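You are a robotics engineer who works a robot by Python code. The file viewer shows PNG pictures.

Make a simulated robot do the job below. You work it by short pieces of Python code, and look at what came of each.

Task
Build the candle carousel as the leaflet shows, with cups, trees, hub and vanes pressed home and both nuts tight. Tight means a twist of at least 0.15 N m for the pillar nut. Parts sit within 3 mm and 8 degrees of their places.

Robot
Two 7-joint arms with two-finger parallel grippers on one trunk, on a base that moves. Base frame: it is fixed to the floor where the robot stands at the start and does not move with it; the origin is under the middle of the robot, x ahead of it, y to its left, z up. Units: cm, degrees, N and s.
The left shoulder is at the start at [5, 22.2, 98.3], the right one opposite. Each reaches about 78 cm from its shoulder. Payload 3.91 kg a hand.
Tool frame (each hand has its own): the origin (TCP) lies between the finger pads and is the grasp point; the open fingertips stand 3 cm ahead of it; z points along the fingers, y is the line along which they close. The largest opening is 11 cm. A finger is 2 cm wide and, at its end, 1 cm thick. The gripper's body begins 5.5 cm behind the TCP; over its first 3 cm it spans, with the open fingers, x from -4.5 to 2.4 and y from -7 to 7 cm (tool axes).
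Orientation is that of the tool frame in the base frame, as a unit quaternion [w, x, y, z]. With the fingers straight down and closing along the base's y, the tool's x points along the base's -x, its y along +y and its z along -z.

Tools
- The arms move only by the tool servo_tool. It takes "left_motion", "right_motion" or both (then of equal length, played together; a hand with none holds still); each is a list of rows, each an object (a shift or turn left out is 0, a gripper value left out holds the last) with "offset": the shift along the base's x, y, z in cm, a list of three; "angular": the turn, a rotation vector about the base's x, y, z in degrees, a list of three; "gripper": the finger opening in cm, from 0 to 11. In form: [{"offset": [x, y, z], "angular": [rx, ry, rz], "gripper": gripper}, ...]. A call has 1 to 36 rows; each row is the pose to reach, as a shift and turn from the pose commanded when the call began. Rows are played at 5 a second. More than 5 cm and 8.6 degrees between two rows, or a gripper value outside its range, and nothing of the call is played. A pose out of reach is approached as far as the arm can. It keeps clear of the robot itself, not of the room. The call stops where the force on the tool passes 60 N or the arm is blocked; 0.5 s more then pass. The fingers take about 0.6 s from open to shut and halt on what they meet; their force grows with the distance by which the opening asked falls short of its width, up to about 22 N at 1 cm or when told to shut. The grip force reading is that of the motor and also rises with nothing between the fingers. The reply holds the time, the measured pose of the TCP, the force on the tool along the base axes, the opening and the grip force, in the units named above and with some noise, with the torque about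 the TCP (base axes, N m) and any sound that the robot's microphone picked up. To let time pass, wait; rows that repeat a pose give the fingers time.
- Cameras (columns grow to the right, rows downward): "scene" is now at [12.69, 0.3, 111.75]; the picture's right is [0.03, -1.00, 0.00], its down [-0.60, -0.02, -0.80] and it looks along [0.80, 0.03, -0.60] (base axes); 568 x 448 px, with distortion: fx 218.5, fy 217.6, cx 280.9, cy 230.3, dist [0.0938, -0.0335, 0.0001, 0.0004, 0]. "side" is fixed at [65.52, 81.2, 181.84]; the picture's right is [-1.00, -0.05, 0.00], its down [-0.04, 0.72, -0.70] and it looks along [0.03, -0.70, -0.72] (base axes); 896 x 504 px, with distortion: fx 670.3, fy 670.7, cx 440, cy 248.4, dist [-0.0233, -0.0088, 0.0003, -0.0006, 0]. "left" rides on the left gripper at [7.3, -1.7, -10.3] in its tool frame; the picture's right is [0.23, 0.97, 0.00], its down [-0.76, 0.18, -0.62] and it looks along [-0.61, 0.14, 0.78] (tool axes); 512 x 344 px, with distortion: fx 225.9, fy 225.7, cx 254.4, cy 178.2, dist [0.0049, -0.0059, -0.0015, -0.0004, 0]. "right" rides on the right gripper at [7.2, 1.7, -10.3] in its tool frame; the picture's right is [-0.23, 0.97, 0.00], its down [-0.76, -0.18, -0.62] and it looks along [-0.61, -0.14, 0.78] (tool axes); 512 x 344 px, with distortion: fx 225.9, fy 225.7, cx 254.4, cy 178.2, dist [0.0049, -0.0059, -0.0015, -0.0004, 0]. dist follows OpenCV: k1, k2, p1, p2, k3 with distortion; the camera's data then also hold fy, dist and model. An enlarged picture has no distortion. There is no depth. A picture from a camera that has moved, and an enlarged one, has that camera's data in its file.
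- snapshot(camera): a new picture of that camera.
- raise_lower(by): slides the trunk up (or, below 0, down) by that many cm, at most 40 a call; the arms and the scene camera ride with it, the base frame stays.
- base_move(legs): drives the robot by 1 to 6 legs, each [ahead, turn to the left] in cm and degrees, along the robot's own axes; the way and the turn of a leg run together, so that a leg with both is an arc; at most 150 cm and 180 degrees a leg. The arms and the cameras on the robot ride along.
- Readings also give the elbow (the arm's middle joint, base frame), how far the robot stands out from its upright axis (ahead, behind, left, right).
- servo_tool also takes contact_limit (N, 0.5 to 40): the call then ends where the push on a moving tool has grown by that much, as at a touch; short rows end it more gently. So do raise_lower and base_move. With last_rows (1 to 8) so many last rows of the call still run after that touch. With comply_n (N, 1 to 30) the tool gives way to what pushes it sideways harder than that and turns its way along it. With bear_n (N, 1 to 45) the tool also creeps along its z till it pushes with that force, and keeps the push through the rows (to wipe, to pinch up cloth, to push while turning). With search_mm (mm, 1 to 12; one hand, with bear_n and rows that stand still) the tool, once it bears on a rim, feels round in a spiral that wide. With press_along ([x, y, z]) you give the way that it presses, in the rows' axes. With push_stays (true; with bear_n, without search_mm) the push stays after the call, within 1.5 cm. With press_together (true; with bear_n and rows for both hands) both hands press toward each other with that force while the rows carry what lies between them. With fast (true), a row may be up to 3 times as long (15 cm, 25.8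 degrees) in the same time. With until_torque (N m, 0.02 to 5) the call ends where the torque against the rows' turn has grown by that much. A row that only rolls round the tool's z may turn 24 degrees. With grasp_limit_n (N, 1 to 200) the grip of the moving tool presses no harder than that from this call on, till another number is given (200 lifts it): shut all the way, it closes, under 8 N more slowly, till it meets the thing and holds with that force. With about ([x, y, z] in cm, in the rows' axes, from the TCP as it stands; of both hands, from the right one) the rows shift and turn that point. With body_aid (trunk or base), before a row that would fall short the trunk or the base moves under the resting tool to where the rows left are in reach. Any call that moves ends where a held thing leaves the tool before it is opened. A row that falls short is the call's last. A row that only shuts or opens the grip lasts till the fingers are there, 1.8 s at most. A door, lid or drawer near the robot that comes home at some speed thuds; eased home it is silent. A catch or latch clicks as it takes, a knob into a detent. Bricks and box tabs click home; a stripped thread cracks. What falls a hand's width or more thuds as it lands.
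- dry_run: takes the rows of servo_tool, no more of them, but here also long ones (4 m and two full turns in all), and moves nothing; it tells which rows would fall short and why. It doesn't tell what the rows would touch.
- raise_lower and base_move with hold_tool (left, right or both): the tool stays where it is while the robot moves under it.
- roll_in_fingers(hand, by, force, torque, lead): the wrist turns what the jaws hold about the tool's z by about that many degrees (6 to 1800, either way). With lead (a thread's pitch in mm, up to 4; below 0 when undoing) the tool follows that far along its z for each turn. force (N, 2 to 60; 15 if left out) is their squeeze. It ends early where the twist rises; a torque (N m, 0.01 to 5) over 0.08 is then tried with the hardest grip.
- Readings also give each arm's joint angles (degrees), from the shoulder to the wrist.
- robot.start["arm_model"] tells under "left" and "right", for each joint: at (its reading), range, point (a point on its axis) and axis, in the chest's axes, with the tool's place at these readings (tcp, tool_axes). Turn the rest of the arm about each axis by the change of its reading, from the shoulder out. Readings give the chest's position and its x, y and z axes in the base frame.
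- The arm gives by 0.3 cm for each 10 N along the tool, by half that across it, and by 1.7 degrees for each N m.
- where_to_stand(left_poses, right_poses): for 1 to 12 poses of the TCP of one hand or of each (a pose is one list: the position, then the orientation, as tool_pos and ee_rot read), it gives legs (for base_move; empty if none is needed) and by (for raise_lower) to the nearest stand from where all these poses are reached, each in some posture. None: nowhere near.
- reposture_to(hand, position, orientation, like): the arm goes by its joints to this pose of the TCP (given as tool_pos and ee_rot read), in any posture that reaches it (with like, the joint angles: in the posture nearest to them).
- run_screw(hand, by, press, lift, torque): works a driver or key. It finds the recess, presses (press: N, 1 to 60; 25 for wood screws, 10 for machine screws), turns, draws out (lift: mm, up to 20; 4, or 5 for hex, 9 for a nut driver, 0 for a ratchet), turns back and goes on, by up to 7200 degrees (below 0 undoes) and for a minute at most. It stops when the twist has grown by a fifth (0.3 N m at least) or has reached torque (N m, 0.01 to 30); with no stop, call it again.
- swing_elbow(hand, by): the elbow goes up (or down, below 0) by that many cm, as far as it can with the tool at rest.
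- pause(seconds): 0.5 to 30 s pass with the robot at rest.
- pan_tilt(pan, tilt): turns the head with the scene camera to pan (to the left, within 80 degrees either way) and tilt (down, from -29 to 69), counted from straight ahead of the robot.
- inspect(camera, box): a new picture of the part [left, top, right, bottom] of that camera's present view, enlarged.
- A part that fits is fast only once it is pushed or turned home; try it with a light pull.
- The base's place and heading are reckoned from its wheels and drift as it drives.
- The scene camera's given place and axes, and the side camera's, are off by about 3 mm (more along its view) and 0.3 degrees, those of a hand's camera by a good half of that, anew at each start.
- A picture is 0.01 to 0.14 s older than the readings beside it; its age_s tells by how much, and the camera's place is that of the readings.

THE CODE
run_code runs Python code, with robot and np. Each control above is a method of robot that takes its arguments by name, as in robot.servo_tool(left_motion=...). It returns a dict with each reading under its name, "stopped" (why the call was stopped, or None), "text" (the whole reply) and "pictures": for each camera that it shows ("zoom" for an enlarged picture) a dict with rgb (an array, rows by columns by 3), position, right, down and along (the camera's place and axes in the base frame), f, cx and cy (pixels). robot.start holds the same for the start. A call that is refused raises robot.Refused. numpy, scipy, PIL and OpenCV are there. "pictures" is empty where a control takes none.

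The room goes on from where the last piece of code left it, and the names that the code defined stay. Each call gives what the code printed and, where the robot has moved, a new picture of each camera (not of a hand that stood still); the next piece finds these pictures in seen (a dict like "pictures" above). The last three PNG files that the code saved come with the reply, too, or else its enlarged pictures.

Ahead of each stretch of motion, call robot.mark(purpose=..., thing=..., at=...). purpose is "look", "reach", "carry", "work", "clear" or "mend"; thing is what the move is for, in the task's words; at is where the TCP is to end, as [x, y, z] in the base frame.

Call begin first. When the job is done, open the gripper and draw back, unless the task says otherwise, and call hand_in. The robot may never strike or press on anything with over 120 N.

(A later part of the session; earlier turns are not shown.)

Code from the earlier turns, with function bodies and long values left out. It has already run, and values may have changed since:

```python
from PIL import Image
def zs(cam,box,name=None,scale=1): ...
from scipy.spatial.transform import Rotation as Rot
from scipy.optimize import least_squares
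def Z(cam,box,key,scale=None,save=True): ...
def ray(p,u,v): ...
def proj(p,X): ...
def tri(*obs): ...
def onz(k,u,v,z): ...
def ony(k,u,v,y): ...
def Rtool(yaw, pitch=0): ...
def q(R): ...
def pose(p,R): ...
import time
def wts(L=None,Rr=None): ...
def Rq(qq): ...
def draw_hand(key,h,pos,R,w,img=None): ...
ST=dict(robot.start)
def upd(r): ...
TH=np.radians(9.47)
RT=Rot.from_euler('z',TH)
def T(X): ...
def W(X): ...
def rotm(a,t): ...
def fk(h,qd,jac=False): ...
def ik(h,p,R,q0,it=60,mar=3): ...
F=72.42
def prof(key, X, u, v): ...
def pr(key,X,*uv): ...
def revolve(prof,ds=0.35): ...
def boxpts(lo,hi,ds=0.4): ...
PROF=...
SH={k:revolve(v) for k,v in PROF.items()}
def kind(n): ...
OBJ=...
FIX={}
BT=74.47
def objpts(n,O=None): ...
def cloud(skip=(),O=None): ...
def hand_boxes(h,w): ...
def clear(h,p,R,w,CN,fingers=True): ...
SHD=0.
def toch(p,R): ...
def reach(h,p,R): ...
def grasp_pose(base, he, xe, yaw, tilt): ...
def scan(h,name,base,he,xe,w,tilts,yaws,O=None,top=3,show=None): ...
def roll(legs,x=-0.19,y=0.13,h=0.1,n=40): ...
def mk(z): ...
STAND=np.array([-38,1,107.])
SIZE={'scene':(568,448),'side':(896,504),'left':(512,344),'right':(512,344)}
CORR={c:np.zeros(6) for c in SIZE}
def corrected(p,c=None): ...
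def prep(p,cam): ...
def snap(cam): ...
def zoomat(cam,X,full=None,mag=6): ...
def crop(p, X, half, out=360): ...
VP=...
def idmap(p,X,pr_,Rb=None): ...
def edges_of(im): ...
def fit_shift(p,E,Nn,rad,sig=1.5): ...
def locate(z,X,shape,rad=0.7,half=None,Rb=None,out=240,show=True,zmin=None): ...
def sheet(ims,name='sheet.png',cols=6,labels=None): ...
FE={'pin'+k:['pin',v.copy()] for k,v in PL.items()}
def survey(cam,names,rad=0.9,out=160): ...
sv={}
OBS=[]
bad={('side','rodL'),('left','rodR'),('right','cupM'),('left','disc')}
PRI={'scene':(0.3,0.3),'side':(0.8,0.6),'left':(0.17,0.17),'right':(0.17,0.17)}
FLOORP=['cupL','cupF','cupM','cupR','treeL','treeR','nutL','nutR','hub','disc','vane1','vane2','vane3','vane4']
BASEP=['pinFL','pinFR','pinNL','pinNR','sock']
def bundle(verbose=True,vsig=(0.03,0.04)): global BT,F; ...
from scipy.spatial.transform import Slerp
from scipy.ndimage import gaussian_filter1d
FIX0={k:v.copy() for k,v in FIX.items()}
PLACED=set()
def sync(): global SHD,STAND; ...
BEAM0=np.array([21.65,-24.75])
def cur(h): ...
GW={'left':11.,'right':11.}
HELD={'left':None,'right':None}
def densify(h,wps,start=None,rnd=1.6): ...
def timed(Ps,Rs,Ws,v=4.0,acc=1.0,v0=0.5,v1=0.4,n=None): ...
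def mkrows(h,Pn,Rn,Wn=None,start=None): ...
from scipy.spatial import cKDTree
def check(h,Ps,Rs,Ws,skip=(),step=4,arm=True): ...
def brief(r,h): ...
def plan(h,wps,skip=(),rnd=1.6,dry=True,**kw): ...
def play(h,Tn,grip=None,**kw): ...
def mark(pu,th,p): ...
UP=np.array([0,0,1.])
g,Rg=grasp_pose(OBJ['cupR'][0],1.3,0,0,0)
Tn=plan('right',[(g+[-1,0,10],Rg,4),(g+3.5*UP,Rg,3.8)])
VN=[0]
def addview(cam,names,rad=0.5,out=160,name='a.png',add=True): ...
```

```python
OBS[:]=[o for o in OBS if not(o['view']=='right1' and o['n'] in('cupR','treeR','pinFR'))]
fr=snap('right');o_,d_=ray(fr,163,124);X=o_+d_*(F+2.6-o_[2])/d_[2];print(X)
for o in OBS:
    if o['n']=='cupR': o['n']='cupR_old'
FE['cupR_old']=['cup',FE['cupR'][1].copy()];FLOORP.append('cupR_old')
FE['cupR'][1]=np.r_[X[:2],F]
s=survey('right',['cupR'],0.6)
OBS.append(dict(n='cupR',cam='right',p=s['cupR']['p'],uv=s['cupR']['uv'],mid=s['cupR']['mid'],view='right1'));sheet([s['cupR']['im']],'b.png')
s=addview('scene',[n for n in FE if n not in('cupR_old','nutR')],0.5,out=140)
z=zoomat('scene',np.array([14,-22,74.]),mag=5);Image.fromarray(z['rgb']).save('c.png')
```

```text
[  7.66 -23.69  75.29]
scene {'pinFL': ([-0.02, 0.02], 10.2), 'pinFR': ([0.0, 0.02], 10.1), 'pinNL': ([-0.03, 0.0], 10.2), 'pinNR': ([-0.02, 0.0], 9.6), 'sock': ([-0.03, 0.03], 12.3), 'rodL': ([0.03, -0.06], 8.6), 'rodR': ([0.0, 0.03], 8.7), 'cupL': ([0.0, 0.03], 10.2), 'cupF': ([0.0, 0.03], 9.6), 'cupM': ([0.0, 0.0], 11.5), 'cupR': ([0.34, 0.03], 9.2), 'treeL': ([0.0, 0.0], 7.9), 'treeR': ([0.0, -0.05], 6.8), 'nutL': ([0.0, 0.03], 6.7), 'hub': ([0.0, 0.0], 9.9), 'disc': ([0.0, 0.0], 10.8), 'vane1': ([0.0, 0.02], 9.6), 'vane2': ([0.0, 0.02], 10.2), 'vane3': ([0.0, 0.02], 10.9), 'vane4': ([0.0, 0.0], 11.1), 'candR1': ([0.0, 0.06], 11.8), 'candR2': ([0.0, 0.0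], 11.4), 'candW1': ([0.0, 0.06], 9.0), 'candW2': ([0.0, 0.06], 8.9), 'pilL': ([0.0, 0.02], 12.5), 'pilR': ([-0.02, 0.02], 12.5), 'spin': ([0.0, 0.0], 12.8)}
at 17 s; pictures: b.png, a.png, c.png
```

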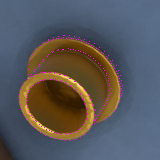

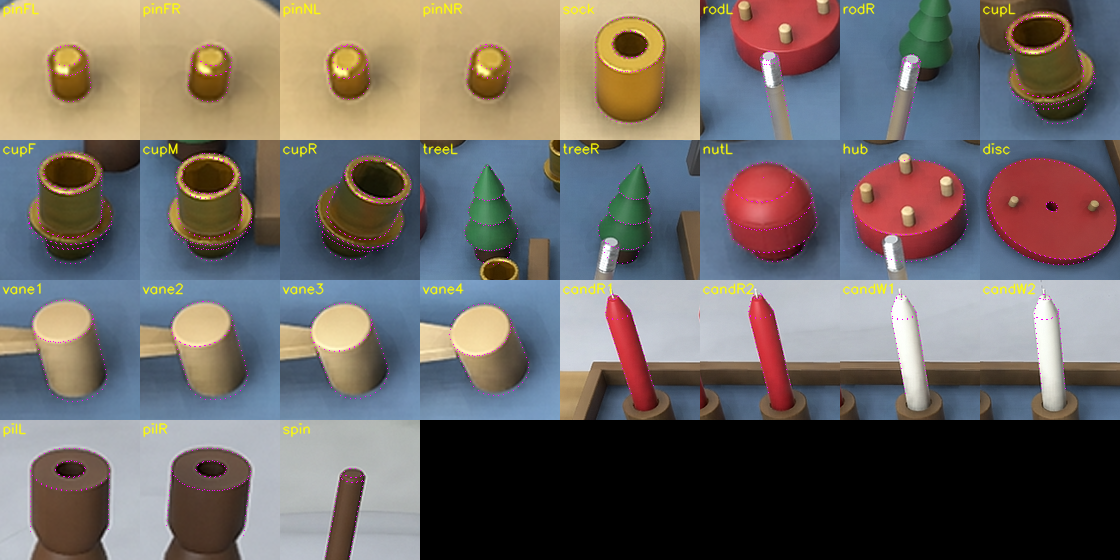

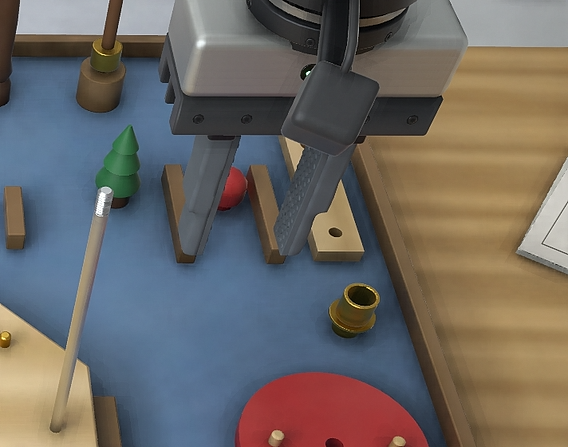

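```python
s=addview('right',['cupR'],0.5);OBS[-1]['view']='right1';OBS[:]=[o for i,o in enumerate(OBS) if not(o['n']=='cupR' and o['cam']=='right' and i<len(OBS)-1)]
bundle();sync();print(FE['cupR'],FE['pinFR'],FE['sock'])
g,Rg=grasp_pose(OBJ['cupR'][0],1.3,0,0,0)
Tn=plan('right',[(g+2.2*UP+[0,0.5,1],Rg,3.6),(g+1.8*UP,Rg,3.6)],rnd=0.8,dry=False)
mark('reach','candle cup',g);r=play('right',Tn)
s=addview('right',['cupR'],0.5,out=300)
```

```text
right {'cupR': ([-0.2, 0.15], 10.9)}
F 72.67 BT 74.75 rms 0.023 sd sock [0.14 0.12 0.17]
scene [ 0.09  0.2  -0.01  0.19 -0.01  0.06]
side [-0.07 -0.12 -0.46 -0.    0.25  0.02]
left [-0.05  0.25 -0.07  0.14  0.1   0.16]
right [ 0.02 -0.2   0.07 -0.15  0.19 -0.09]
views {'right1': [-0.01, -0.02, -0.01, 0.01, -0.0, -0.0], 'scene0': [-0.0, -0.0, -0.0, -0.01, 0.01, -0.01], 'scene2': [0.0, 0.0, -0.0, 0.01, -0.01, 0.01]}
outliers [('left0', 'rodL', [-0.2, 0.23])]
['cup', array([  7.71, -24.02,  72.66])] ['pin', array([ 4.79, -5.37, 74.75])] ['sock', array([-0.53, -0.01, 74.74])]
check {'f': (1.03, 'tip', 'cupR', 1.0), 'b': (4, '', '', 0.0), 'held': (9,), 'arm': (9,)} 0.01 [87.0, 42.0, -103.0, 81.0, -90.0, 75.0, -140.0]
rows 5
t 18.6 right pos [  7.74 -24.05  78.9 ] yaw -0.4 tilt 0.1 roll -0.0 F [-0.2 -0.1  0.5] M [-0.04  0.02 -0.01] open 3.63 grip 0.1 q [86, 42, -102, 81, -90, 75, -140] chest [-43.53   0.32 107.16]
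   >> right joints allow a turn about the tool's z of: [310.0, -30.0]
   miss [ 0.03 -0.03  0.13] [-0.01 -0.11 -0.41]
right {'cupR': ([-0.23, 0.31], 1.9)}
at 19 s; pictures: scene, right, side, a.png
```

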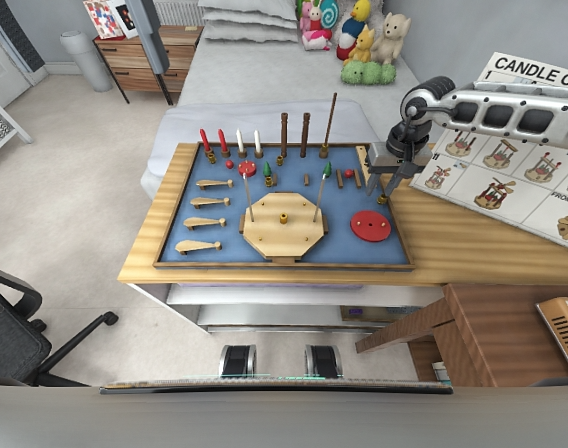

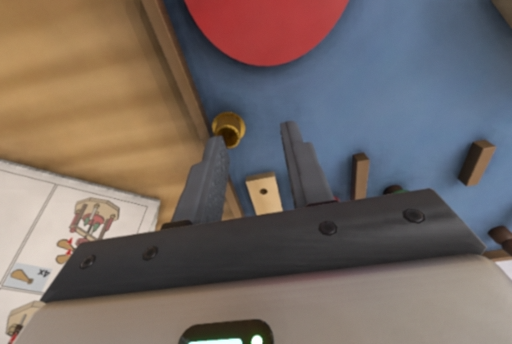

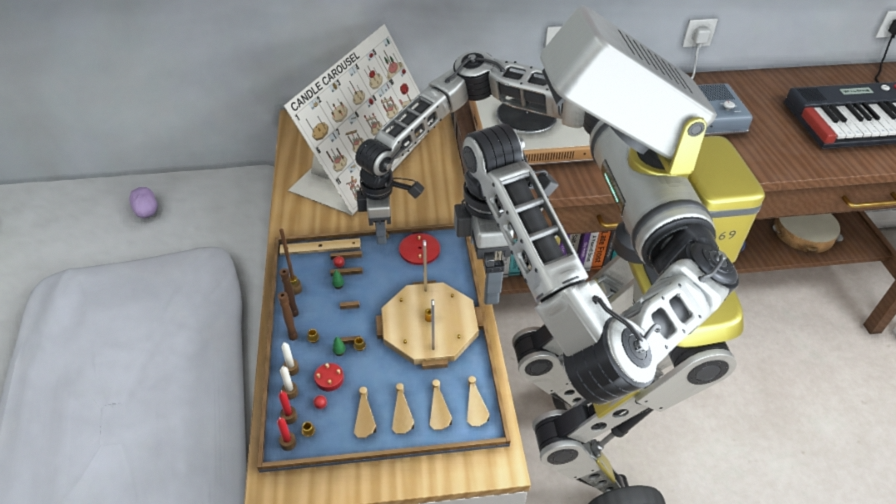

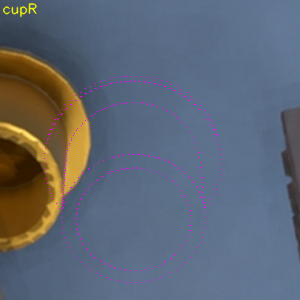

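```python
OBS[:]=[o for o in OBS if o['n']!='cupR']
FE['cupR'][1]=np.array([7.3,-25.8,F])
def fix_on_z(o,X):
    a,d=ray(o['p'],*o['uv']);return a+d*((X+o['mid'])[2]-a[2])/d[2]-o['mid']
ims=[]
for k in range(2):
    for cam in('scene','right'):
        o=survey(cam,['cupR'],0.9,out=300)['cupR'];Xn=fix_on_z(o,FE['cupR'][1]);print(cam,Xn,o['sc']);ims.append(o['im'])
        if cam=='scene': FE['cupR'][1]=Xn
    time.sleep(1.0)
sheet(ims,'a.png',4)
z=zoomat('scene',FE['cupR'][1]+[0,0,1],mag=6);Image.fromarray(z['rgb']).save('c.png')
```

```text
scene [  7.26 -25.84  72.67] 7.1416015625
right [  7.11 -25.93  72.67] 8.388047218322754
scene [  7.26 -25.84  72.67] 7.038958549499512
right [  7.11 -25.93  72.67] 8.659924507141113
at 19 s; pictures: a.png, c.png
```

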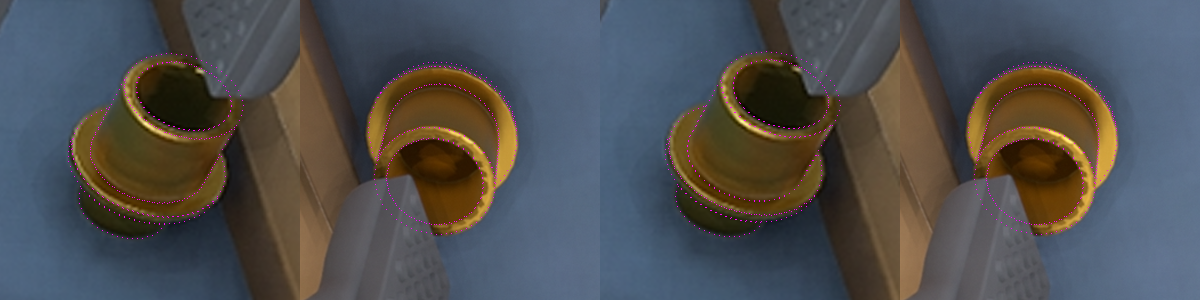

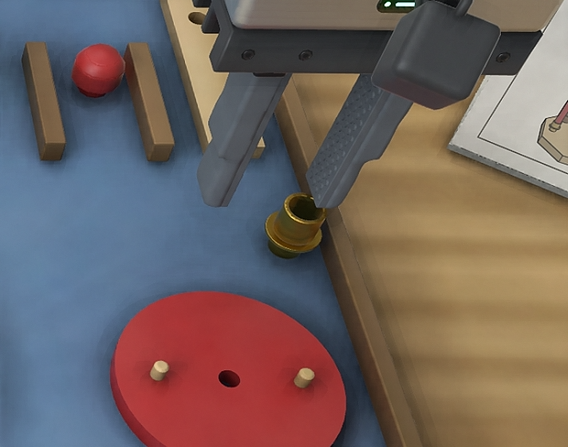

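```python
FE['cupR'][1]=np.array([7.17,-25.87,F]);sync()
def close(h,name,w=0.,**kw):
    r=upd(robot.servo_tool(**{h+'_motion':[{'gripper':w}]},**kw));GW[h]=w;brief(r,h)
    p,R=cur(h);HELD[h]=(name,R.inv().apply(objpts(name)-p));GR[h]=R.inv().apply(OBJ[name][0]-p);GRR[h]=R.inv()*Rot.from_euler('z',OBJ[name][1],degrees=True);return r
GR={};GRR={}
g,Rg=grasp_pose(OBJ['cupR'][0],1.55,0,0,0)
Tn=plan('right',[(g+1.6*UP,Rg,3.4),(g,Rg,3.4)],rnd=0.3,dry=False,skip=('cupR',))
mark('reach','candle cup',g);r=play('right',Tn,contact_limit=5)
o=survey('right',['cupR'],0.6,out=300)['cupR'];print(fix_on_z(o,FE['cupR'][1]),o['sc']);sheet([o['im']],'a.png')
if not r['stopped'] and o['sc']>5 and np.abs(o['sh']).max()<0.35: close('right','cupR')
```

```text
check {'f': (0.33, 'tip', 'rim', 1.0), 'b': (4, '', '', 0.0), 'held': (9,), 'arm': (9,)} 0.02 [85.0, 44.0, -103.0, 81.0, -91.0, 73.0, -142.0]
rows 3
t 20.2 right pos [  7.33 -26.08  77.2 ] yaw 0.3 tilt -0.4 roll 0.2 F [-0.4  0.5 -1.3] M [0.01 0.05 0.03] open 3.43 grip 0.1 q [85, 44, -104, 81, -90, 73, -143] chest [-43.47   0.31 107.19]
   >> right joints allow a turn about the tool's z of: [310.0, -20.0]
   miss [ 0.16 -0.21 -0.02] [0.15 0.45 0.29]
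[  7.19 -25.79  72.67] 10.717785835266113
t 20.8 right pos [  7.33 -26.09  77.17] yaw 0.3 tilt -0.4 roll 0.2 F [ 0.5 -0.1 -0.8] M [-0.01  0.01  0.02] open 1.57 grip 22.2 q [85, 44, -104, 81, -90, 73, -143] chest [-43.47   0.31 107.18]
   >> right joints allow a turn about the tool's z of: [310.0, -20.0]
at 21 s; pictures: scene, right, side, a.png
```

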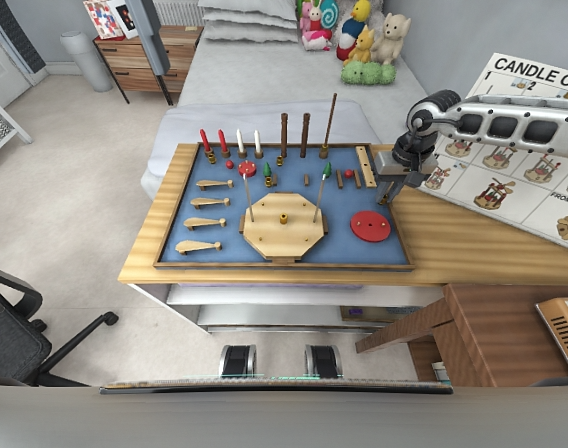

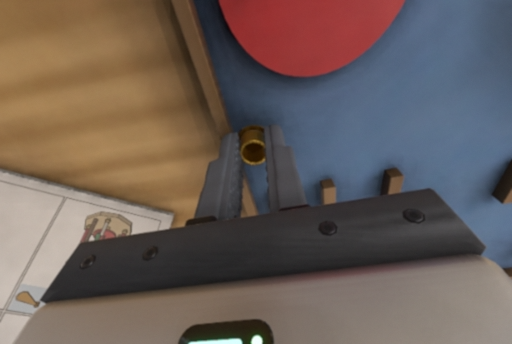

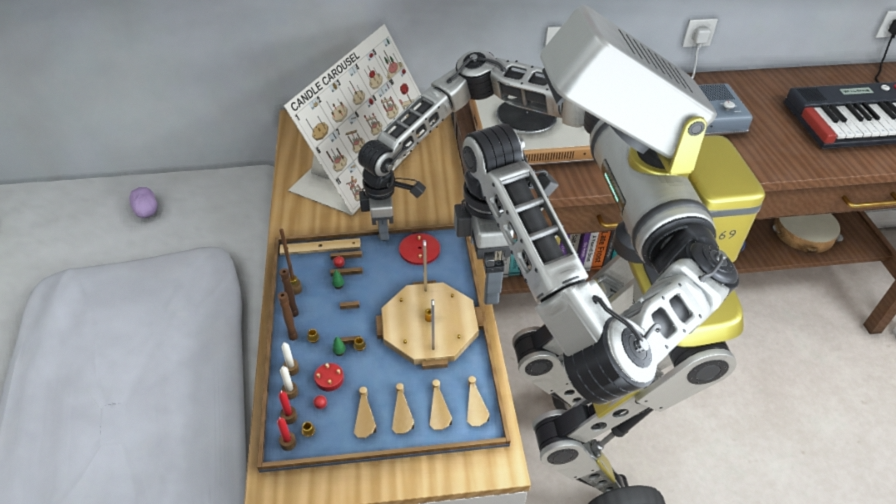

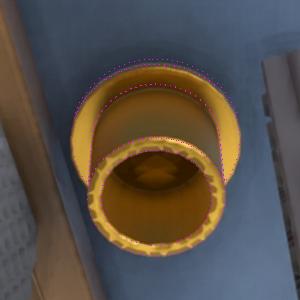

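```python
CMD={'left':cur('left'),'right':(np.array([7.10,-25.91,77.21]),Rtool(0.2,0))}
def mkrows(h,Pn,Rn,Wn=None,start=None):
    p0,R0=start or CMD[h];rows=[]
    for i in range(len(Pn)):
        r={'offset':RT.apply(Pn[i]-p0).round(3).tolist(),'angular':np.degrees(RT.apply((Rn[i]*R0.inv()).as_rotvec())).round(3).tolist()}
        if Wn is not None: r['gripper']=round(float(Wn[i]),2)
        rows.append(r)
    return rows
def play(h,Tn,grip=None,**kw):
    Pn,Rn,Wn=Tn;grip=(HELD[h] is None) if grip is None else grip;n=len(Pn);i=0;parts=-(-n//36);m=-(-n//parts)
    while i<n:
        j=min(n,i+m);r=upd(robot.servo_tool(**{h+'_motion':mkrows(h,Pn[i:j],Rn[i:j],Wn[i:j] if grip else None)},**kw))
        CMD[h]=(Pn[j-1],Rn[j-1])
        if r['stopped'] or 'commanded pose is now' in r['text']: CMD[h]=cur(h);break
        i=j
    if grip: GW[h]=float(Wn[j-1])
    brief(r,h);print('   miss',cur(h)[0]-Pn[-1],np.degrees((cur(h)[1]*Rn[-1].inv()).as_rotvec()));return r
def plan(h,wps,skip=(),rnd=1.6,dry=False,**kw):
    D=densify(h,wps,start=CMD[h],rnd=rnd);ck=check(h,*D,skip=skip);Tn=timed(*D,**kw);print('check',*ck,'rows',len(Tn[0]))
    global LASTCK;LASTCK=ck
    if dry:
        k=max(1,-(-len(Tn[0])//36));ii=list(range(len(Tn[0])-1,-1,-k))[::-1]
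        t=robot.dry_run(**{h+'_motion':mkrows(h,Tn[0][ii],Tn[1][ii])})['text'];print('dry:',t[:500]);LASTCK=ck+(t,)
    return Tn
def okay(f=0.3,b=0.8,held=0.5):
    c=LASTCK[0];good=c['f'][0]>=f and c['b'][0]>=b and c['held'][0]>=held and c['arm'][0]>1 and (len(LASTCK)<4 or LASTCK[3].startswith('every row'))
    if not good: print('NOT RUN')
    return good
def held_pose(h):
    p,R=cur(h);return p+R.apply(GR[h]),R*GRR[h]
def see_held(h,shape,rad=0.5,out=300,dz=1,cam=None,half=None):
    X,Rb=held_pose(h);cam=cam or h;z=zoomat(cam,X+[0,0,dz],mag=4 if cam==h else 6);o=locate(z,X,shape,rad,Rb=Rb,out=out,half=half);Xn=fix_on_z(o,X);p,R=cur(h)
    print('held',cam,Xn,'in tool',R.inv().apply(Xn-p),'sc %.1f'%o['sc']);return Xn,o
def see(cam,shape,X,rad=0.5,out=300,half=None,mag=None):
    z=zoomat(cam,X+[0,0,0.5],mag=mag or(4 if cam in('left','right') else 6));o=locate(z,X,shape,rad,out=out,half=half);Xn=fix_on_z(o,X);print('seen',cam,shape if isinstance(shape,str) else '',Xn,'sc %.1f'%o['sc']);return Xn,o
h='right';GR[h][1]=0
tg=FE['pinFR'][1];Rg=Rtool(0,0);pp=tg-Rg.apply(GR[h]);p0=CMD[h][0]
Tn=plan(h,[(p0+5*UP,Rg),(pp+[2.5,-6,5.2],Rg),(pp+[0.3,-0.5,4.6],Rg),(pp+2.6*UP,Rg)],dry=True)
if okay():
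    mark('carry','candle cup',pp);r=play(h,Tn)
    a,oa=see_held(h,'cup');b,ob=see(h,'pin',tg);sheet([oa['im'],ob['im']],'a.png')
```

```text
check {'f': (0.32, 'tip', 'rim', 0.0), 'b': (2.76, 'housing', 'rodR', 1.0), 'held': (1.66, 'rim', 0.09), 'arm': (7.4, 'rodR', 1.0)} 0.0 [90.0, 19.0, -101.0, 82.0, -89.0, 79.0, -117.0] rows 10
dry: every row is in reach
t 23.2 right pos [ 5.02 -5.41 81.89] yaw 0.3 tilt -0.4 roll 0.2 F [ 0.   0.1 -0.6] M [-0.02  0.02 -0.02] open 1.56 grip 21.9 q [89, 19, -101, 82, -89, 79, -118] chest [-43.47   0.31 107.24]
   >> right joints allow a turn about the tool's z of: [290.0, -50.0]
   miss [ 0.11 -0.04  0.03] [0.15 0.45 0.29]
held right [ 4.95 -5.43 77.39] in tool [ 0.04 -0.03  4.51] sc 6.5
seen right pin [ 4.6  -5.59 74.75] sc 5.7
at 23 s; pictures: scene, right, side, a.png
```

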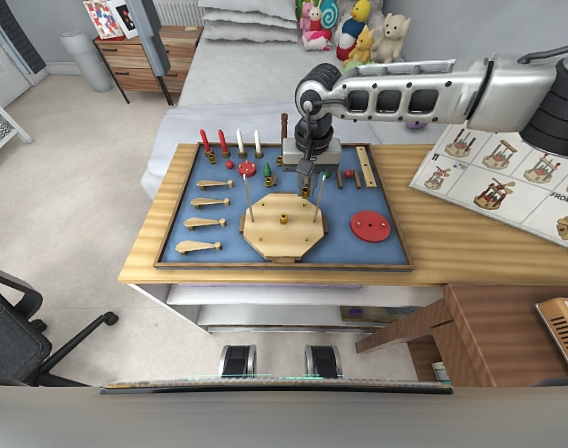

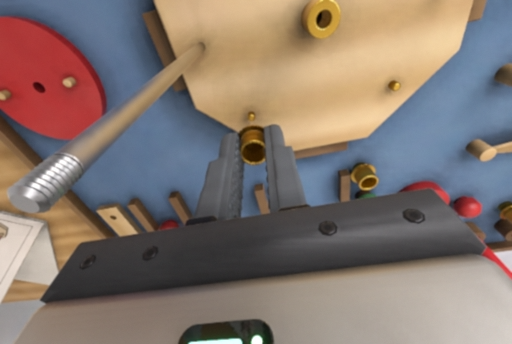

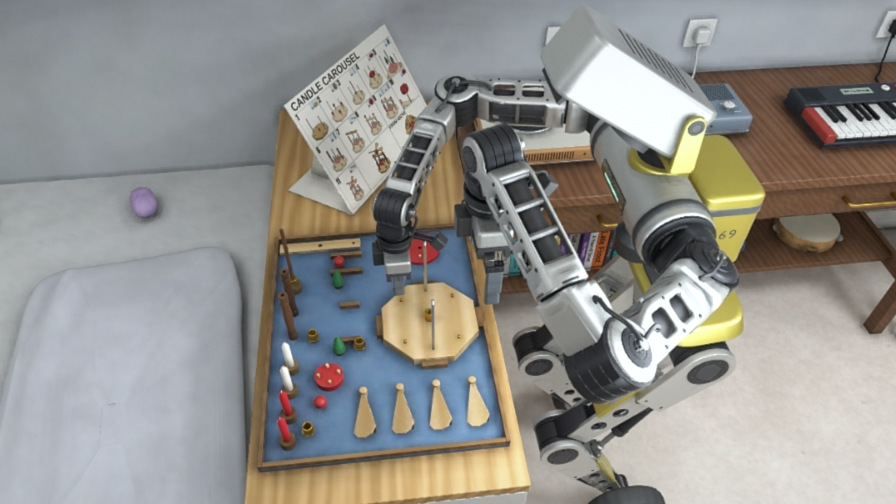

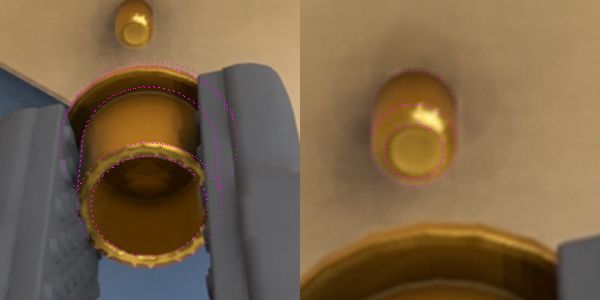

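```python
VP['cup']=[(0.7,0),(0.7,1.05),(1.19,1.05),(1.19,1.22),(0.9,1.22),(0.9,2.62),(0.72,2.62)]
ims=[]
for cam in('right','scene','side'):
    a,oa=see_held(h,'cup',cam=cam);b,ob=see(cam,'pin',tg);ims+=[oa['im'],ob['im']];print(cam,'cup-pin',a-b)
sheet(ims,'a.png',6)
s=addview('right',['sock','pinFL','pinFR','cupM','vane1','vane2'],name='b.png')
```

```text
held right [ 4.95 -5.44 77.39] in tool [ 0.04 -0.05  4.51] sc 7.0
seen right pin [ 4.6  -5.59 74.75] sc 6.0
right cup-pin [0.35 0.14 2.63]
held scene [ 5.15 -5.25 77.39] in tool [-0.17  0.14  4.5 ] sc 8.0
seen scene pin [ 4.79 -5.37 74.75] sc 7.4
scene cup-pin [0.37 0.11 2.63]
held side [ 4.87 -4.74 77.39] in tool [0.11 0.65 4.51] sc 2.6
seen side pin [ 4.79 -5.37 74.75] sc 6.4
side cup-pin [0.08 0.63 2.63]
right {'sock': ([-0.25, -0.16], 9.4), 'pinFL': ([-0.18, -0.14], 8.4), 'pinFR': ([-0.24, -0.13], 6.9), 'cupM': ([-0.23, -0.13], 11.8), 'vane1': ([-0.16, -0.12], 9.5)}
at 23 s; pictures: a.png, b.png
```

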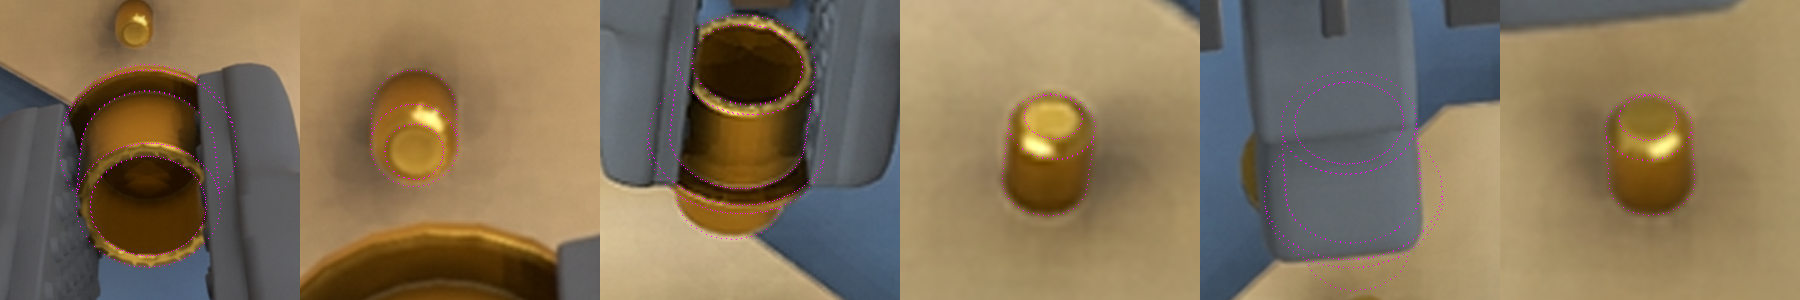

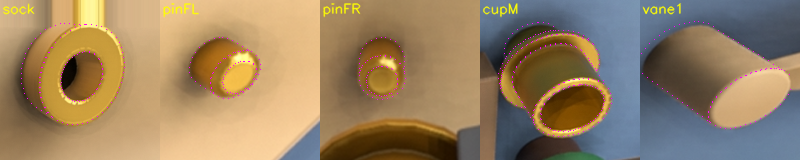

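```python
OBS[:]=[o for o in OBS if not(o['cam']=='right' and o['view']!='right0')]
def rel(h,steps,grip=None,**kw):
    # steps: shifts (tray axes) from the commanded pose, one per row
    p0,R0=CMD[h];Pn=np.array([p0+np.array(s_,float) for s_ in steps]);Rn=Rot.concatenate([R0]*len(Pn))
    return play(h,(Pn,Rn,np.full(len(Pn),GW[h] if grip is None else grip)),grip=grip is not None,**kw)
def lower(h,dxy,d1,d2,lim=6,step=0.2):
    dxy=np.r_[dxy[:2],0];n1=max(2,int(np.ceil(d1/0.5)));st=[dxy*min(1,(i+1)/max(1,n1-1))-UP*d1*(i+1)/n1 for i in range(n1)]
    n2=int(np.ceil(d2/step));st+=[dxy-UP*(d1+d2*(i+1)/n2) for i in range(n2)]
    return rel(h,st,contact_limit=lim)
CMD[h]=(CMD[h][0],cur(h)[1])
mark('work','candle cup',pp)
r=lower(h,[-0.36,-0.13],1.7,1.1);print('foot',held_pose(h)[0],'BT',BT)
```

```text
t 25.7 right pos [ 4.58 -5.63 79.8 ] yaw 0.3 tilt -0.4 roll 0.2 F [0.4 0.3 0. ] M [ 0.01  0.01 -0.02] open 1.56 grip 21.8 q [87, 20, -102, 82, -91, 77, -117] chest [-43.48   0.3  107.24]
   >> right joints allow a turn about the tool's z of: [290.0, -50.0] | stopped in row 10 (right hand): the force on the tool changed by as much as was asked; the commanded pose now lies on the row's line, as far along as the tool got
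   miss [ 0.03 -0.13  0.74] [0. 0. 0.]
foot [ 4.42 -5.62 75.3 ] BT 74.75082178171156
at 26 s; pictures: scene, right, side
```

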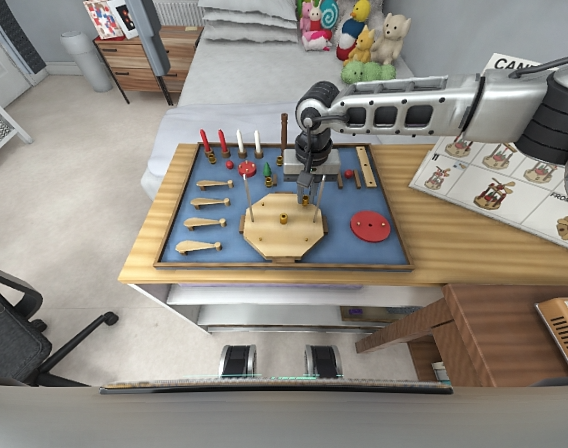

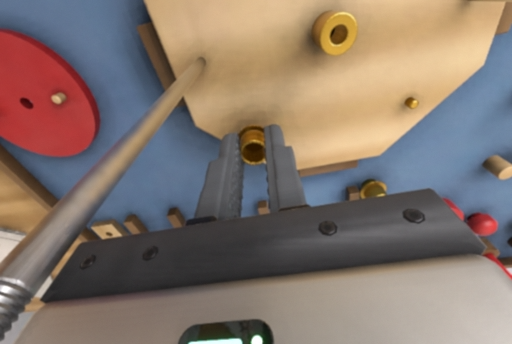

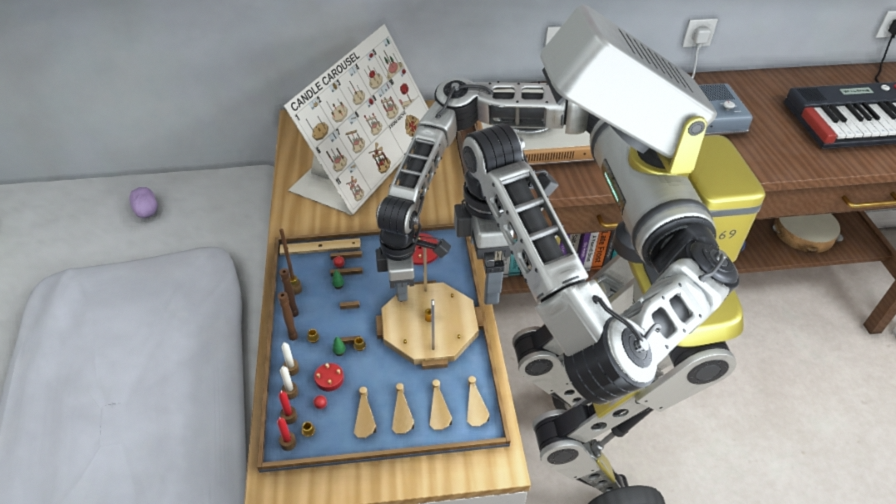

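```python
ims=[]
a,oa=see_held(h,'cup',cam='scene');ims.append(oa['im']);print('cup-pin',a-tg)
a,oa=see_held(h,'cup');ims.append(oa['im'])
b,ob=see(h,'sock',FE['sock'][1]);ims.append(ob['im']);print('cup-pin',a-b-(tg-FE['sock'][1]))
z=zoomat('side',tg+UP);ims.append(crop(z,tg+UP,2,300)['rgb'])
sheet(ims,'a.png')
```

```text
held scene [ 4.58 -5.43 75.3 ] in tool [-0.04  0.19  4.51] sc 7.4
cup-pin [-0.21 -0.05  0.54]
held right [ 4.54 -5.59 75.3 ] in tool [0.01 0.03 4.5 ] sc 6.7
seen right sock [-0.55 -0.2  74.74] sc 9.3
cup-pin [-0.23 -0.03  0.54]
at 26 s; pictures: a.png
```

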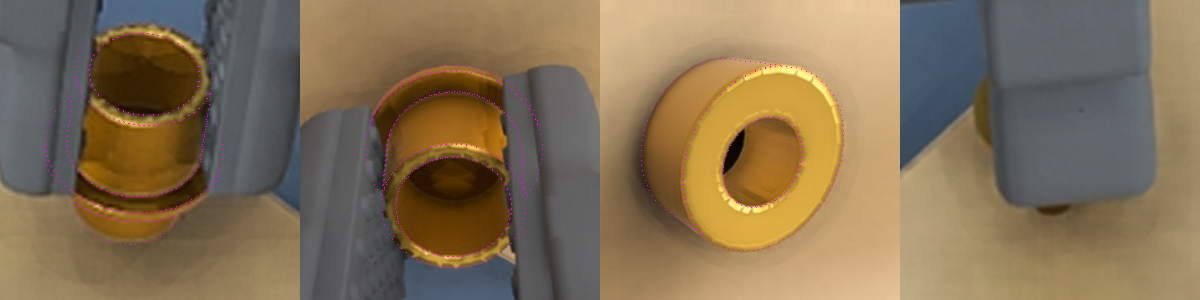

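```python
def press(h,N,search=None,n=3,along=True,**kw):
    k=dict(bear_n=N)
    if search: k['search_mm']=search
    if along: k['press_along']=[0,0,-1]
    r=upd(robot.servo_tool(**{h+'_motion':[{'offset':[0,0,0]}]*n},**k,**kw));CMD[h]=cur(h);brief(r,h)
    if HELD[h]: print('   foot',held_pose(h)[0])
    return r
r=rel(h,[[0.2,0.05,0.05]])
a,oa=see_held(h,'cup',cam='scene');print('cup-pin',a-tg)
r=press(h,20,search=3)
ims=[oa['im']]
a,oa=see_held(h,'cup',cam='scene');ims.append(oa['im']);print('cup-pin',a-tg)
a,oa=see_held(h,'cup');ims.append(oa['im'])
z=zoomat('side',tg+UP);ims.append(crop(z,tg+UP,2,300)['rgb'])
sheet(ims,'a.png')
```

```text
t 26.3 right pos [ 4.87 -5.53 79.91] yaw 0.3 tilt -0.4 roll 0.2 F [-0.  -0.1 -0.6] M [-0.04 -0.03  0.  ] open 1.56 grip 21.8 q [87, 19, -102, 82, -90, 77, -117] chest [-43.47   0.31 107.24]
   >> right joints allow a turn about the tool's z of: [290.0, -50.0]
   miss [0.09 0.05 0.06] [0. 0. 0.]
held scene [ 4.82 -5.43 75.41] in tool [0.01 0.09 4.51] sc 7.5
cup-pin [ 0.03 -0.05  0.65]
t 28.3 right pos [ 4.87 -5.4  79.1 ] yaw 0.2 tilt -0.6 roll -0.3 F [-1.6 -1.5  3.6] M [-0.06  0.07  0.02] open 1.56 grip 22.0 q [86, 19, -102, 81, -91, 77, -118] chest [-43.51   0.3  107.22]
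   >> right joints allow a turn about the tool's z of: [290.0, -50.0] | the right tool went since the first touch: [0.03, 0.08, 0.0] | heard: snap | stopped in row 3 (right hand): it sank and bears again, or is held from two sides; the commanded pose is now the measured one
   foot [ 4.7  -5.43 74.6 ]
held scene [ 4.86 -5.37 74.6 ] in tool [-0.04  0.06  4.5 ] sc 8.0
cup-pin [ 0.07  0.   -0.16]
held right [ 4.81 -5.49 74.6 ] in tool [ 0.01 -0.07  4.5 ] sc 6.8
at 28 s; pictures: scene, right, side, a.png
```

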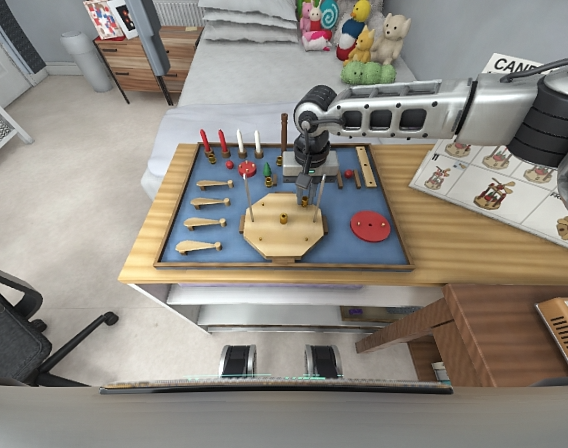

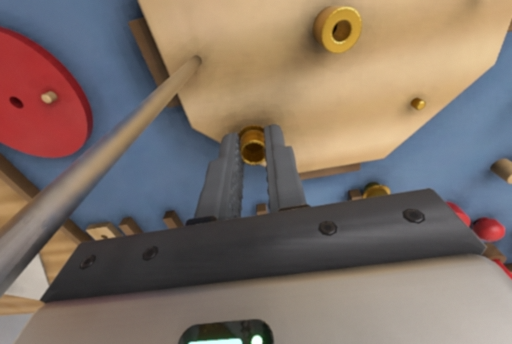

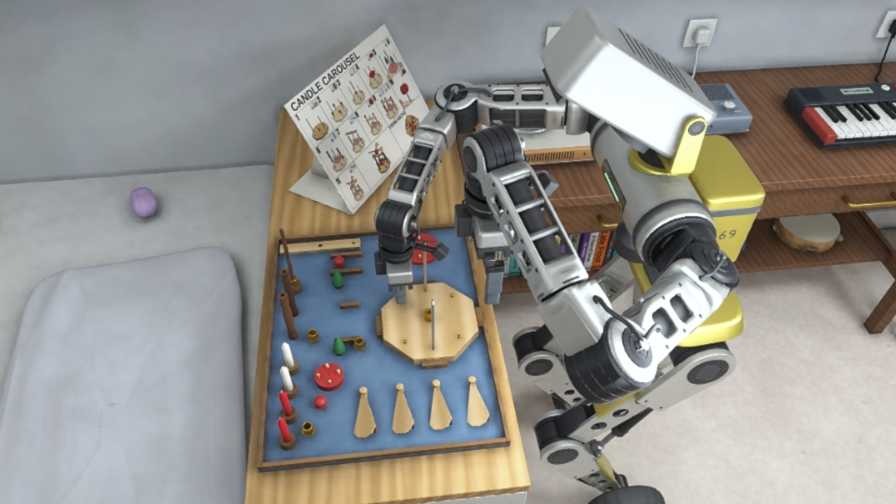

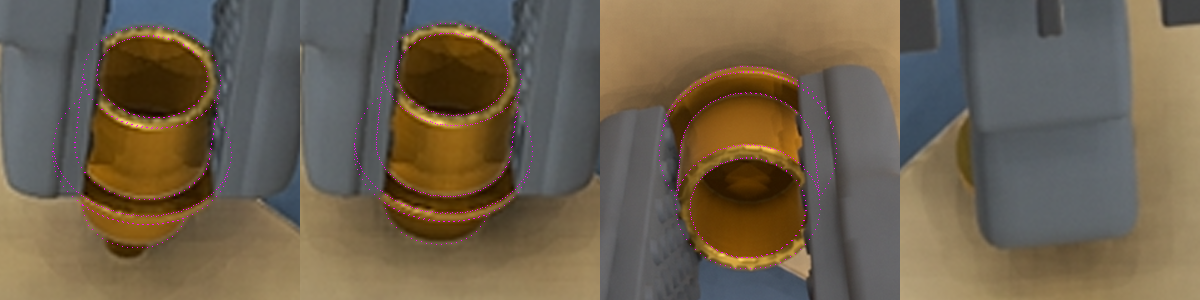

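```python
def release(h,w,place=None,yaw=None):
    n=HELD[h][0];X,Rb=held_pose(h);OBJ[n][0]=np.array(place if place is not None else X,float);PLACED.add(n)
    OBJ[n][1]=yaw if yaw is not None else Rb.as_euler('zyx',degrees=True)[0]
    r=upd(robot.servo_tool(**{h+'_motion':[{'gripper':w}]}));HELD[h]=None;GW[h]=w;brief(r,h);return r
PROF['cup']=VP['cup'];SH['cup']=revolve(PROF['cup'])
mark('clear','candle cup',CMD[h][0]+4*UP);release(h,3.2,FE['pinFR'][1])
g,Rg=grasp_pose(OBJ['cupF'][0],1.65,0.5,15,32);p0,R0=CMD[h]
Tn=plan(h,[(p0+[0,0,5],R0),(p0+[5,1,7],Rtool(5,5)),(g+[-1.5,-0.5,6],Rg,3.6),(g+2.2*UP,Rg,3.6)],dry=True)
if okay():
    mark('reach','candle cup',g);r=play(h,Tn)
    a,oa=see(h,'cup',OBJ['cupF'][0],0.8);b,ob=see('scene','cup',FE['pinFR'][1]);c,oc=see('side','cup',FE['pinFR'][1]);sheet([oa['im'],ob['im'],oc['im']],'a.png');print(a-OBJ['cupF'][0],b-FE['pinFR'][1],c-FE['pinFR'][1])
```

```text
t 28.8 right pos [ 4.83 -5.55 79.03] yaw 0.2 tilt -0.6 roll -0.3 F [-0.3  0.   0.2] M [ 0.02 -0.   -0.01] open 3.19 grip 0.2 q [86, 19, -102, 81, -91, 77, -118] chest [-43.47   0.31 107.24]
   >> right joints allow a turn about the tool's z of: [290.0, -50.0]
check {'f': (0.39, 'tip', 'cupR', 0.0), 'b': (1.84, 'flange', 'rodR', 0.0), 'held': (9,), 'arm': (4.6, 'rodR', 1.0)} 0.0 [82.0, 1.0, -102.0, 45.0, -108.0, 49.0, -140.0] rows 10
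dry: every row is in reach
t 31.2 right pos [21.8   0.76 79.41] yaw 15.1 tilt 32.1 roll 0.1 F [-0.1 -0.7 -0.3] M [ 0.    0.   -0.04] open 3.58 grip 0.1 q [82, 2, -102, 46, -109, 49, -139] chest [-43.47   0.31 107.24]
   >> right joints allow a turn about the tool's z of: [330.0, -30.0]
   miss [-0.02 -0.07  0.09] [ 0.17 -0.07  0.09]
seen right cup [22.72  1.18 72.67] sc 8.7
seen scene cup [ 4.74 -5.32 74.75] sc 9.6
seen side cup [ 4.85 -5.26 74.75] sc 8.8
[-0.23  0.05  0.  ] [-0.05  0.06  0.  ] [0.06 0.12 0.  ]
at 31 s; pictures: scene, right, side, a.png
```

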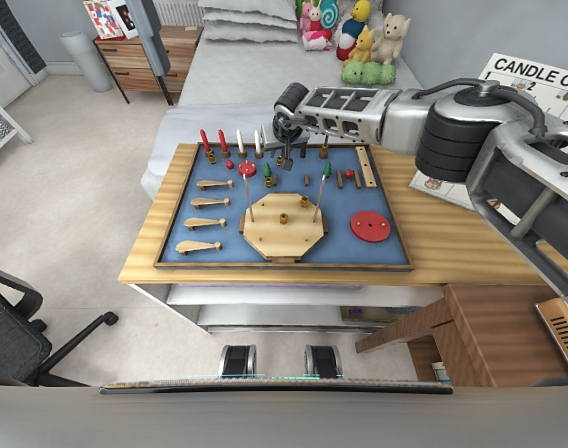

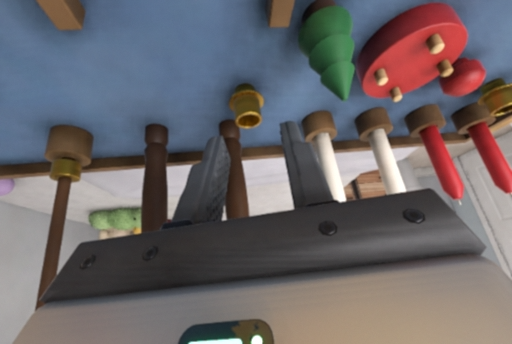

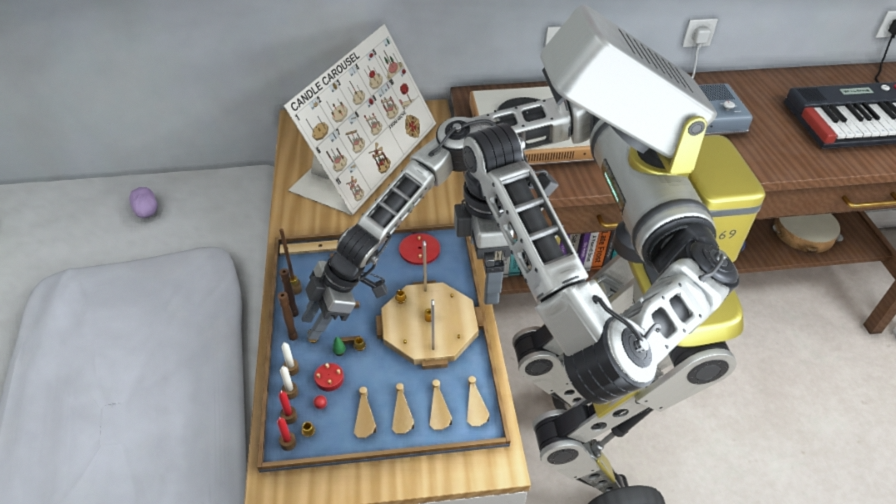

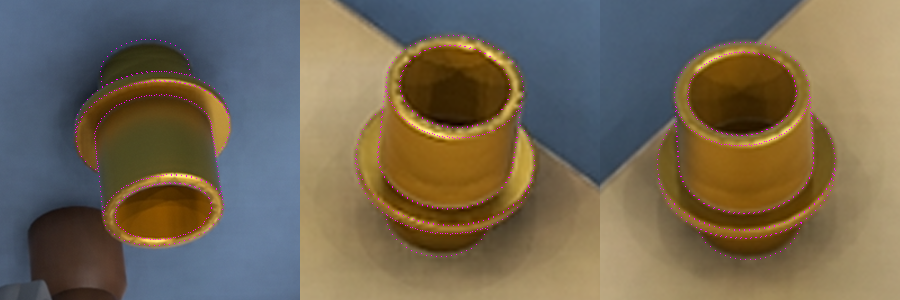

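```python
FE.pop('cupR_old',None);FE.pop('cupR',None);FE['cupFR']=['cup',FE['pinFR'][1].copy()];PINS={k:FE['pin'+k][1].copy() for k in('FL','FR','NL','NR')};FE.pop('pinFR')
ERR={'left':np.zeros(3),'right':np.zeros(3)}
def occluded(h,full,X,w):
    p,R=cur(h);a=R.inv().apply(full['position']-p);b=R.inv().apply(X-p);pts=a+(b-a)*np.linspace(0.02,1,150)[:,None]
    for c,e,Rb,n in hand_boxes(h,w):
        if n in('tip','finger','rail','housing') and (np.abs((pts-c)@Rb)<e+0.15).all(1).any(): return True
    return False
def local(h,names=None,maxd=32,rad=0.6,show='loc.png',nmax=8):
    full=snap(h);cand=[]
    for n in (names or FE):
        sh,X=FE[n];Xm=X+[0,0,{'rodtop':0,'piltop':0,'spintop':0,'cand':5,'tree':2.5,'pin':0.3,'disc':0.8}.get(sh,1.2)];d=Xm-full['position'];uv=proj(full,Xm)
        if d@full['along']<3 or not(18<uv[0]<494 and 18<uv[1]<326) or np.linalg.norm(d)>maxd or occluded(h,full,Xm,ST[h+'_opening']): continue
        if sh in('rodtop',) and np.linalg.norm(d)<9: continue
        cand.append((np.linalg.norm(Xm-cur(h)[0]),n,Xm))
    obs=[]
    for _,n,Xm in sorted(cand,key=lambda a:a[0])[:nmax]:
        z=zoomat(h,Xm,full,mag=3 if FE[n][0] not in('disc','cand','hub') else 2);o=locate(z,FE[n][1],FE[n][0],rad,out=150);o['n']=n;obs.append(o)
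    if show and obs: sheet([o['im'] for o in obs],show,8,[o['n'] for o in obs])
    obs=[o for o in obs if o['sc']>4];p,R=cur(h)
    def res(x,raw=False):
        Rr=Rot.from_rotvec(np.radians(x[3:]));e=[]
        for o in obs:
            a,d=ray(o['p'],*o['uv']);a=p+x[:3]+Rr.apply(a-p);d=Rr.apply(d);v=FE[o['n']][1]+o['mid']-a;e.append(v-d*(v@d))
        e=np.array(e).reshape(-1,3)
        return e if raw else np.r_[e.ravel()/0.05,x[:3]/0.25,x[3:]/0.25]
    s=least_squares(res,np.zeros(6),loss='soft_l1',f_scale=1.5);ERR[h]=s.x[:3]
    print('local',h,'true-measured',s.x,{o['n']:round(float(np.linalg.norm(e)),2) for o,e in zip(obs,res(s.x,True))})
    return s.x[:3]
def to_true(h,p): return np.array(p)-ERR[h]-(cur(h)[0]-CMD[h][0])
def close(h,name,w=0.,**kw):
    r=upd(robot.servo_tool(**{h+'_motion':[{'gripper':w}]},**kw));GW[h]=w;brief(r,h)
    p,R=cur(h);p=p+ERR[h];GR[h]=R.inv().apply(OBJ[name][0]-p);GRR[h]=R.inv()*Rot.from_euler('z',OBJ[name][1],degrees=True)
    HELD[h]=(name,R.inv().apply(objpts(name)-p)-[0,GR[h][1],0]);print('   in tool',GR[h]);GR[h][1]=0;FE.pop(name,None);return r
e=local(h)
```

```text
local right true-measured [ 0.18 -0.1  -0.02  0.01  0.05 -0.06] {'cupF': 0.05, 'treeL': 0.02, 'candW2': 0.18, 'hub': 0.03, 'candW1': 0.05, 'nutL': 0.03, 'candR2': 0.04, 'cupL': 0.04}
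at 31 s; pictures: loc.png
```

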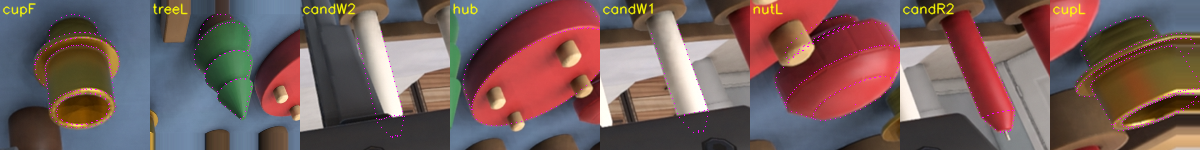

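```python
def descend_grip(h,name,g,Rg,w=0.,lim=5,**kw):
    t=to_true(h,g);p0=CMD[h][0];mid=np.r_[t[:2],p0[2]-0.35*(p0[2]-t[2])]
    Tn=plan(h,[(mid,Rg),(t,Rg)],rnd=0.3,skip=(name,),v=0.5,v0=0.4,v1=0.3);r=play(h,Tn,contact_limit=lim)
    if r['stopped']: return False
    close(h,name,w,**kw);return True
def hold_at(h,X,R): return np.array(X)-R.apply(GR[h])
if descend_grip(h,'cupF',g,Rg):
    tg=PINS['NR'];Rp=Rtool(20,32);pp=hold_at(h,tg,Rp);p0=CMD[h][0]
    Tn=plan(h,[(p0+[-0.5,0,5],Rg),(p0+[-7,-3,18.5],Rg),(pp+[1,0,18.5],Rp),(pp+[-1.5,-0.3,13],Rp),(pp+1.7*UP,Rp)],dry=True)
    if okay():
        mark('carry','candle cup',pp);r=play(h,Tn);local(h)
        a,oa=see_held(h,'cup');b,ob=see(h,'pin',tg);c,oc=see_held(h,'cup',cam='side');sheet([oa['im'],ob['im'],oc['im']],'a.png');print(a-b,c-tg)
```

```text
check {'f': (1.3, 'finger', 'treeL', 1.0), 'b': (3.32, 'rail', 'treeL', 1.0), 'held': (9,), 'arm': (2.9, 'rodR', 1.0)} 0.01 [79.0, -1.0, -102.0, 42.0, -109.0, 47.0, -140.0] rows 5
t 32.6 right pos [21.68  0.88 76.88] yaw 15.0 tilt 32.2 roll 0.2 F [-0.3 -0.2 -0.4] M [-0.01 -0.01  0.  ] open 3.58 grip 0.0 q [79, 0, -103, 44, -110, 47, -140] chest [-43.47   0.31 107.24]
   >> right joints allow a turn about the tool's z of: [330.0, -30.0]
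   miss [ 0.02 -0.11 -0.18] [ 0.21 -0.18 -0.03]
t 33.2 right pos [21.58  0.92 77.15] yaw 15.3 tilt 32.4 roll 0.3 F [0.1 0.4 2.6] M [-0.01 -0.05  0.  ] open 1.62 grip 22.1 q [79, 0, -103, 44, -110, 47, -139] chest [-43.52   0.31 107.22]
   >> right joints allow a turn about the tool's z of: [330.0, -30.0]
   in tool [ 1.35 -0.04  4.43]
check {'f': (1.73, 'tip', 'pilL', 0.0), 'b': (3.32, 'rail', 'treeL', 0.0), 'held': (1.72, 'base', 1.0), 'arm': (2.9, 'rodR', 0.0)} 0.01 [89.0, 33.0, -113.0, 132.0, -141.0, 72.0, -87.0] rows 18
dry: every row is in reach
t 37.2 right pos [-6.88 -5.82 80.97] yaw 20.0 tilt 32.0 roll 0.2 F [-0.5  0.3  0.6] M [ 0.01 -0.02  0.04] open 1.59 grip 21.9 q [88, 33, -113, 133, -142, 72, -87] chest [-43.42   0.5  107.46]
   >> right joints allow a turn about the tool's z of: [310.0, -120.0]
   miss [ 0.11 -0.08  0.04] [ 0.22  0.09 -0.  ]
local right true-measured [-0.03  0.08 -0.06  0.01 -0.01 -0.05] {'pinNR': 0.01, 'sock': 0.02, 'pinNL': 0.0, 'pinFL': 0.01, 'disc': 0.01, 'vane4': 0.0, 'vane3': 0.01}
held right [-5.67 -5.19 76.5 ] in tool [1.22 0.16 4.51] sc 8.0
seen right pin [-5.74 -5.39 74.76] sc 6.9
held side [-5.81 -5.19 76.5 ] in tool [1.33 0.21 4.44] sc 5.5
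[0.07 0.21 1.74] [0.04 0.14 1.74]
at 37 s; pictures: scene, right, side, loc.png, a.png
```

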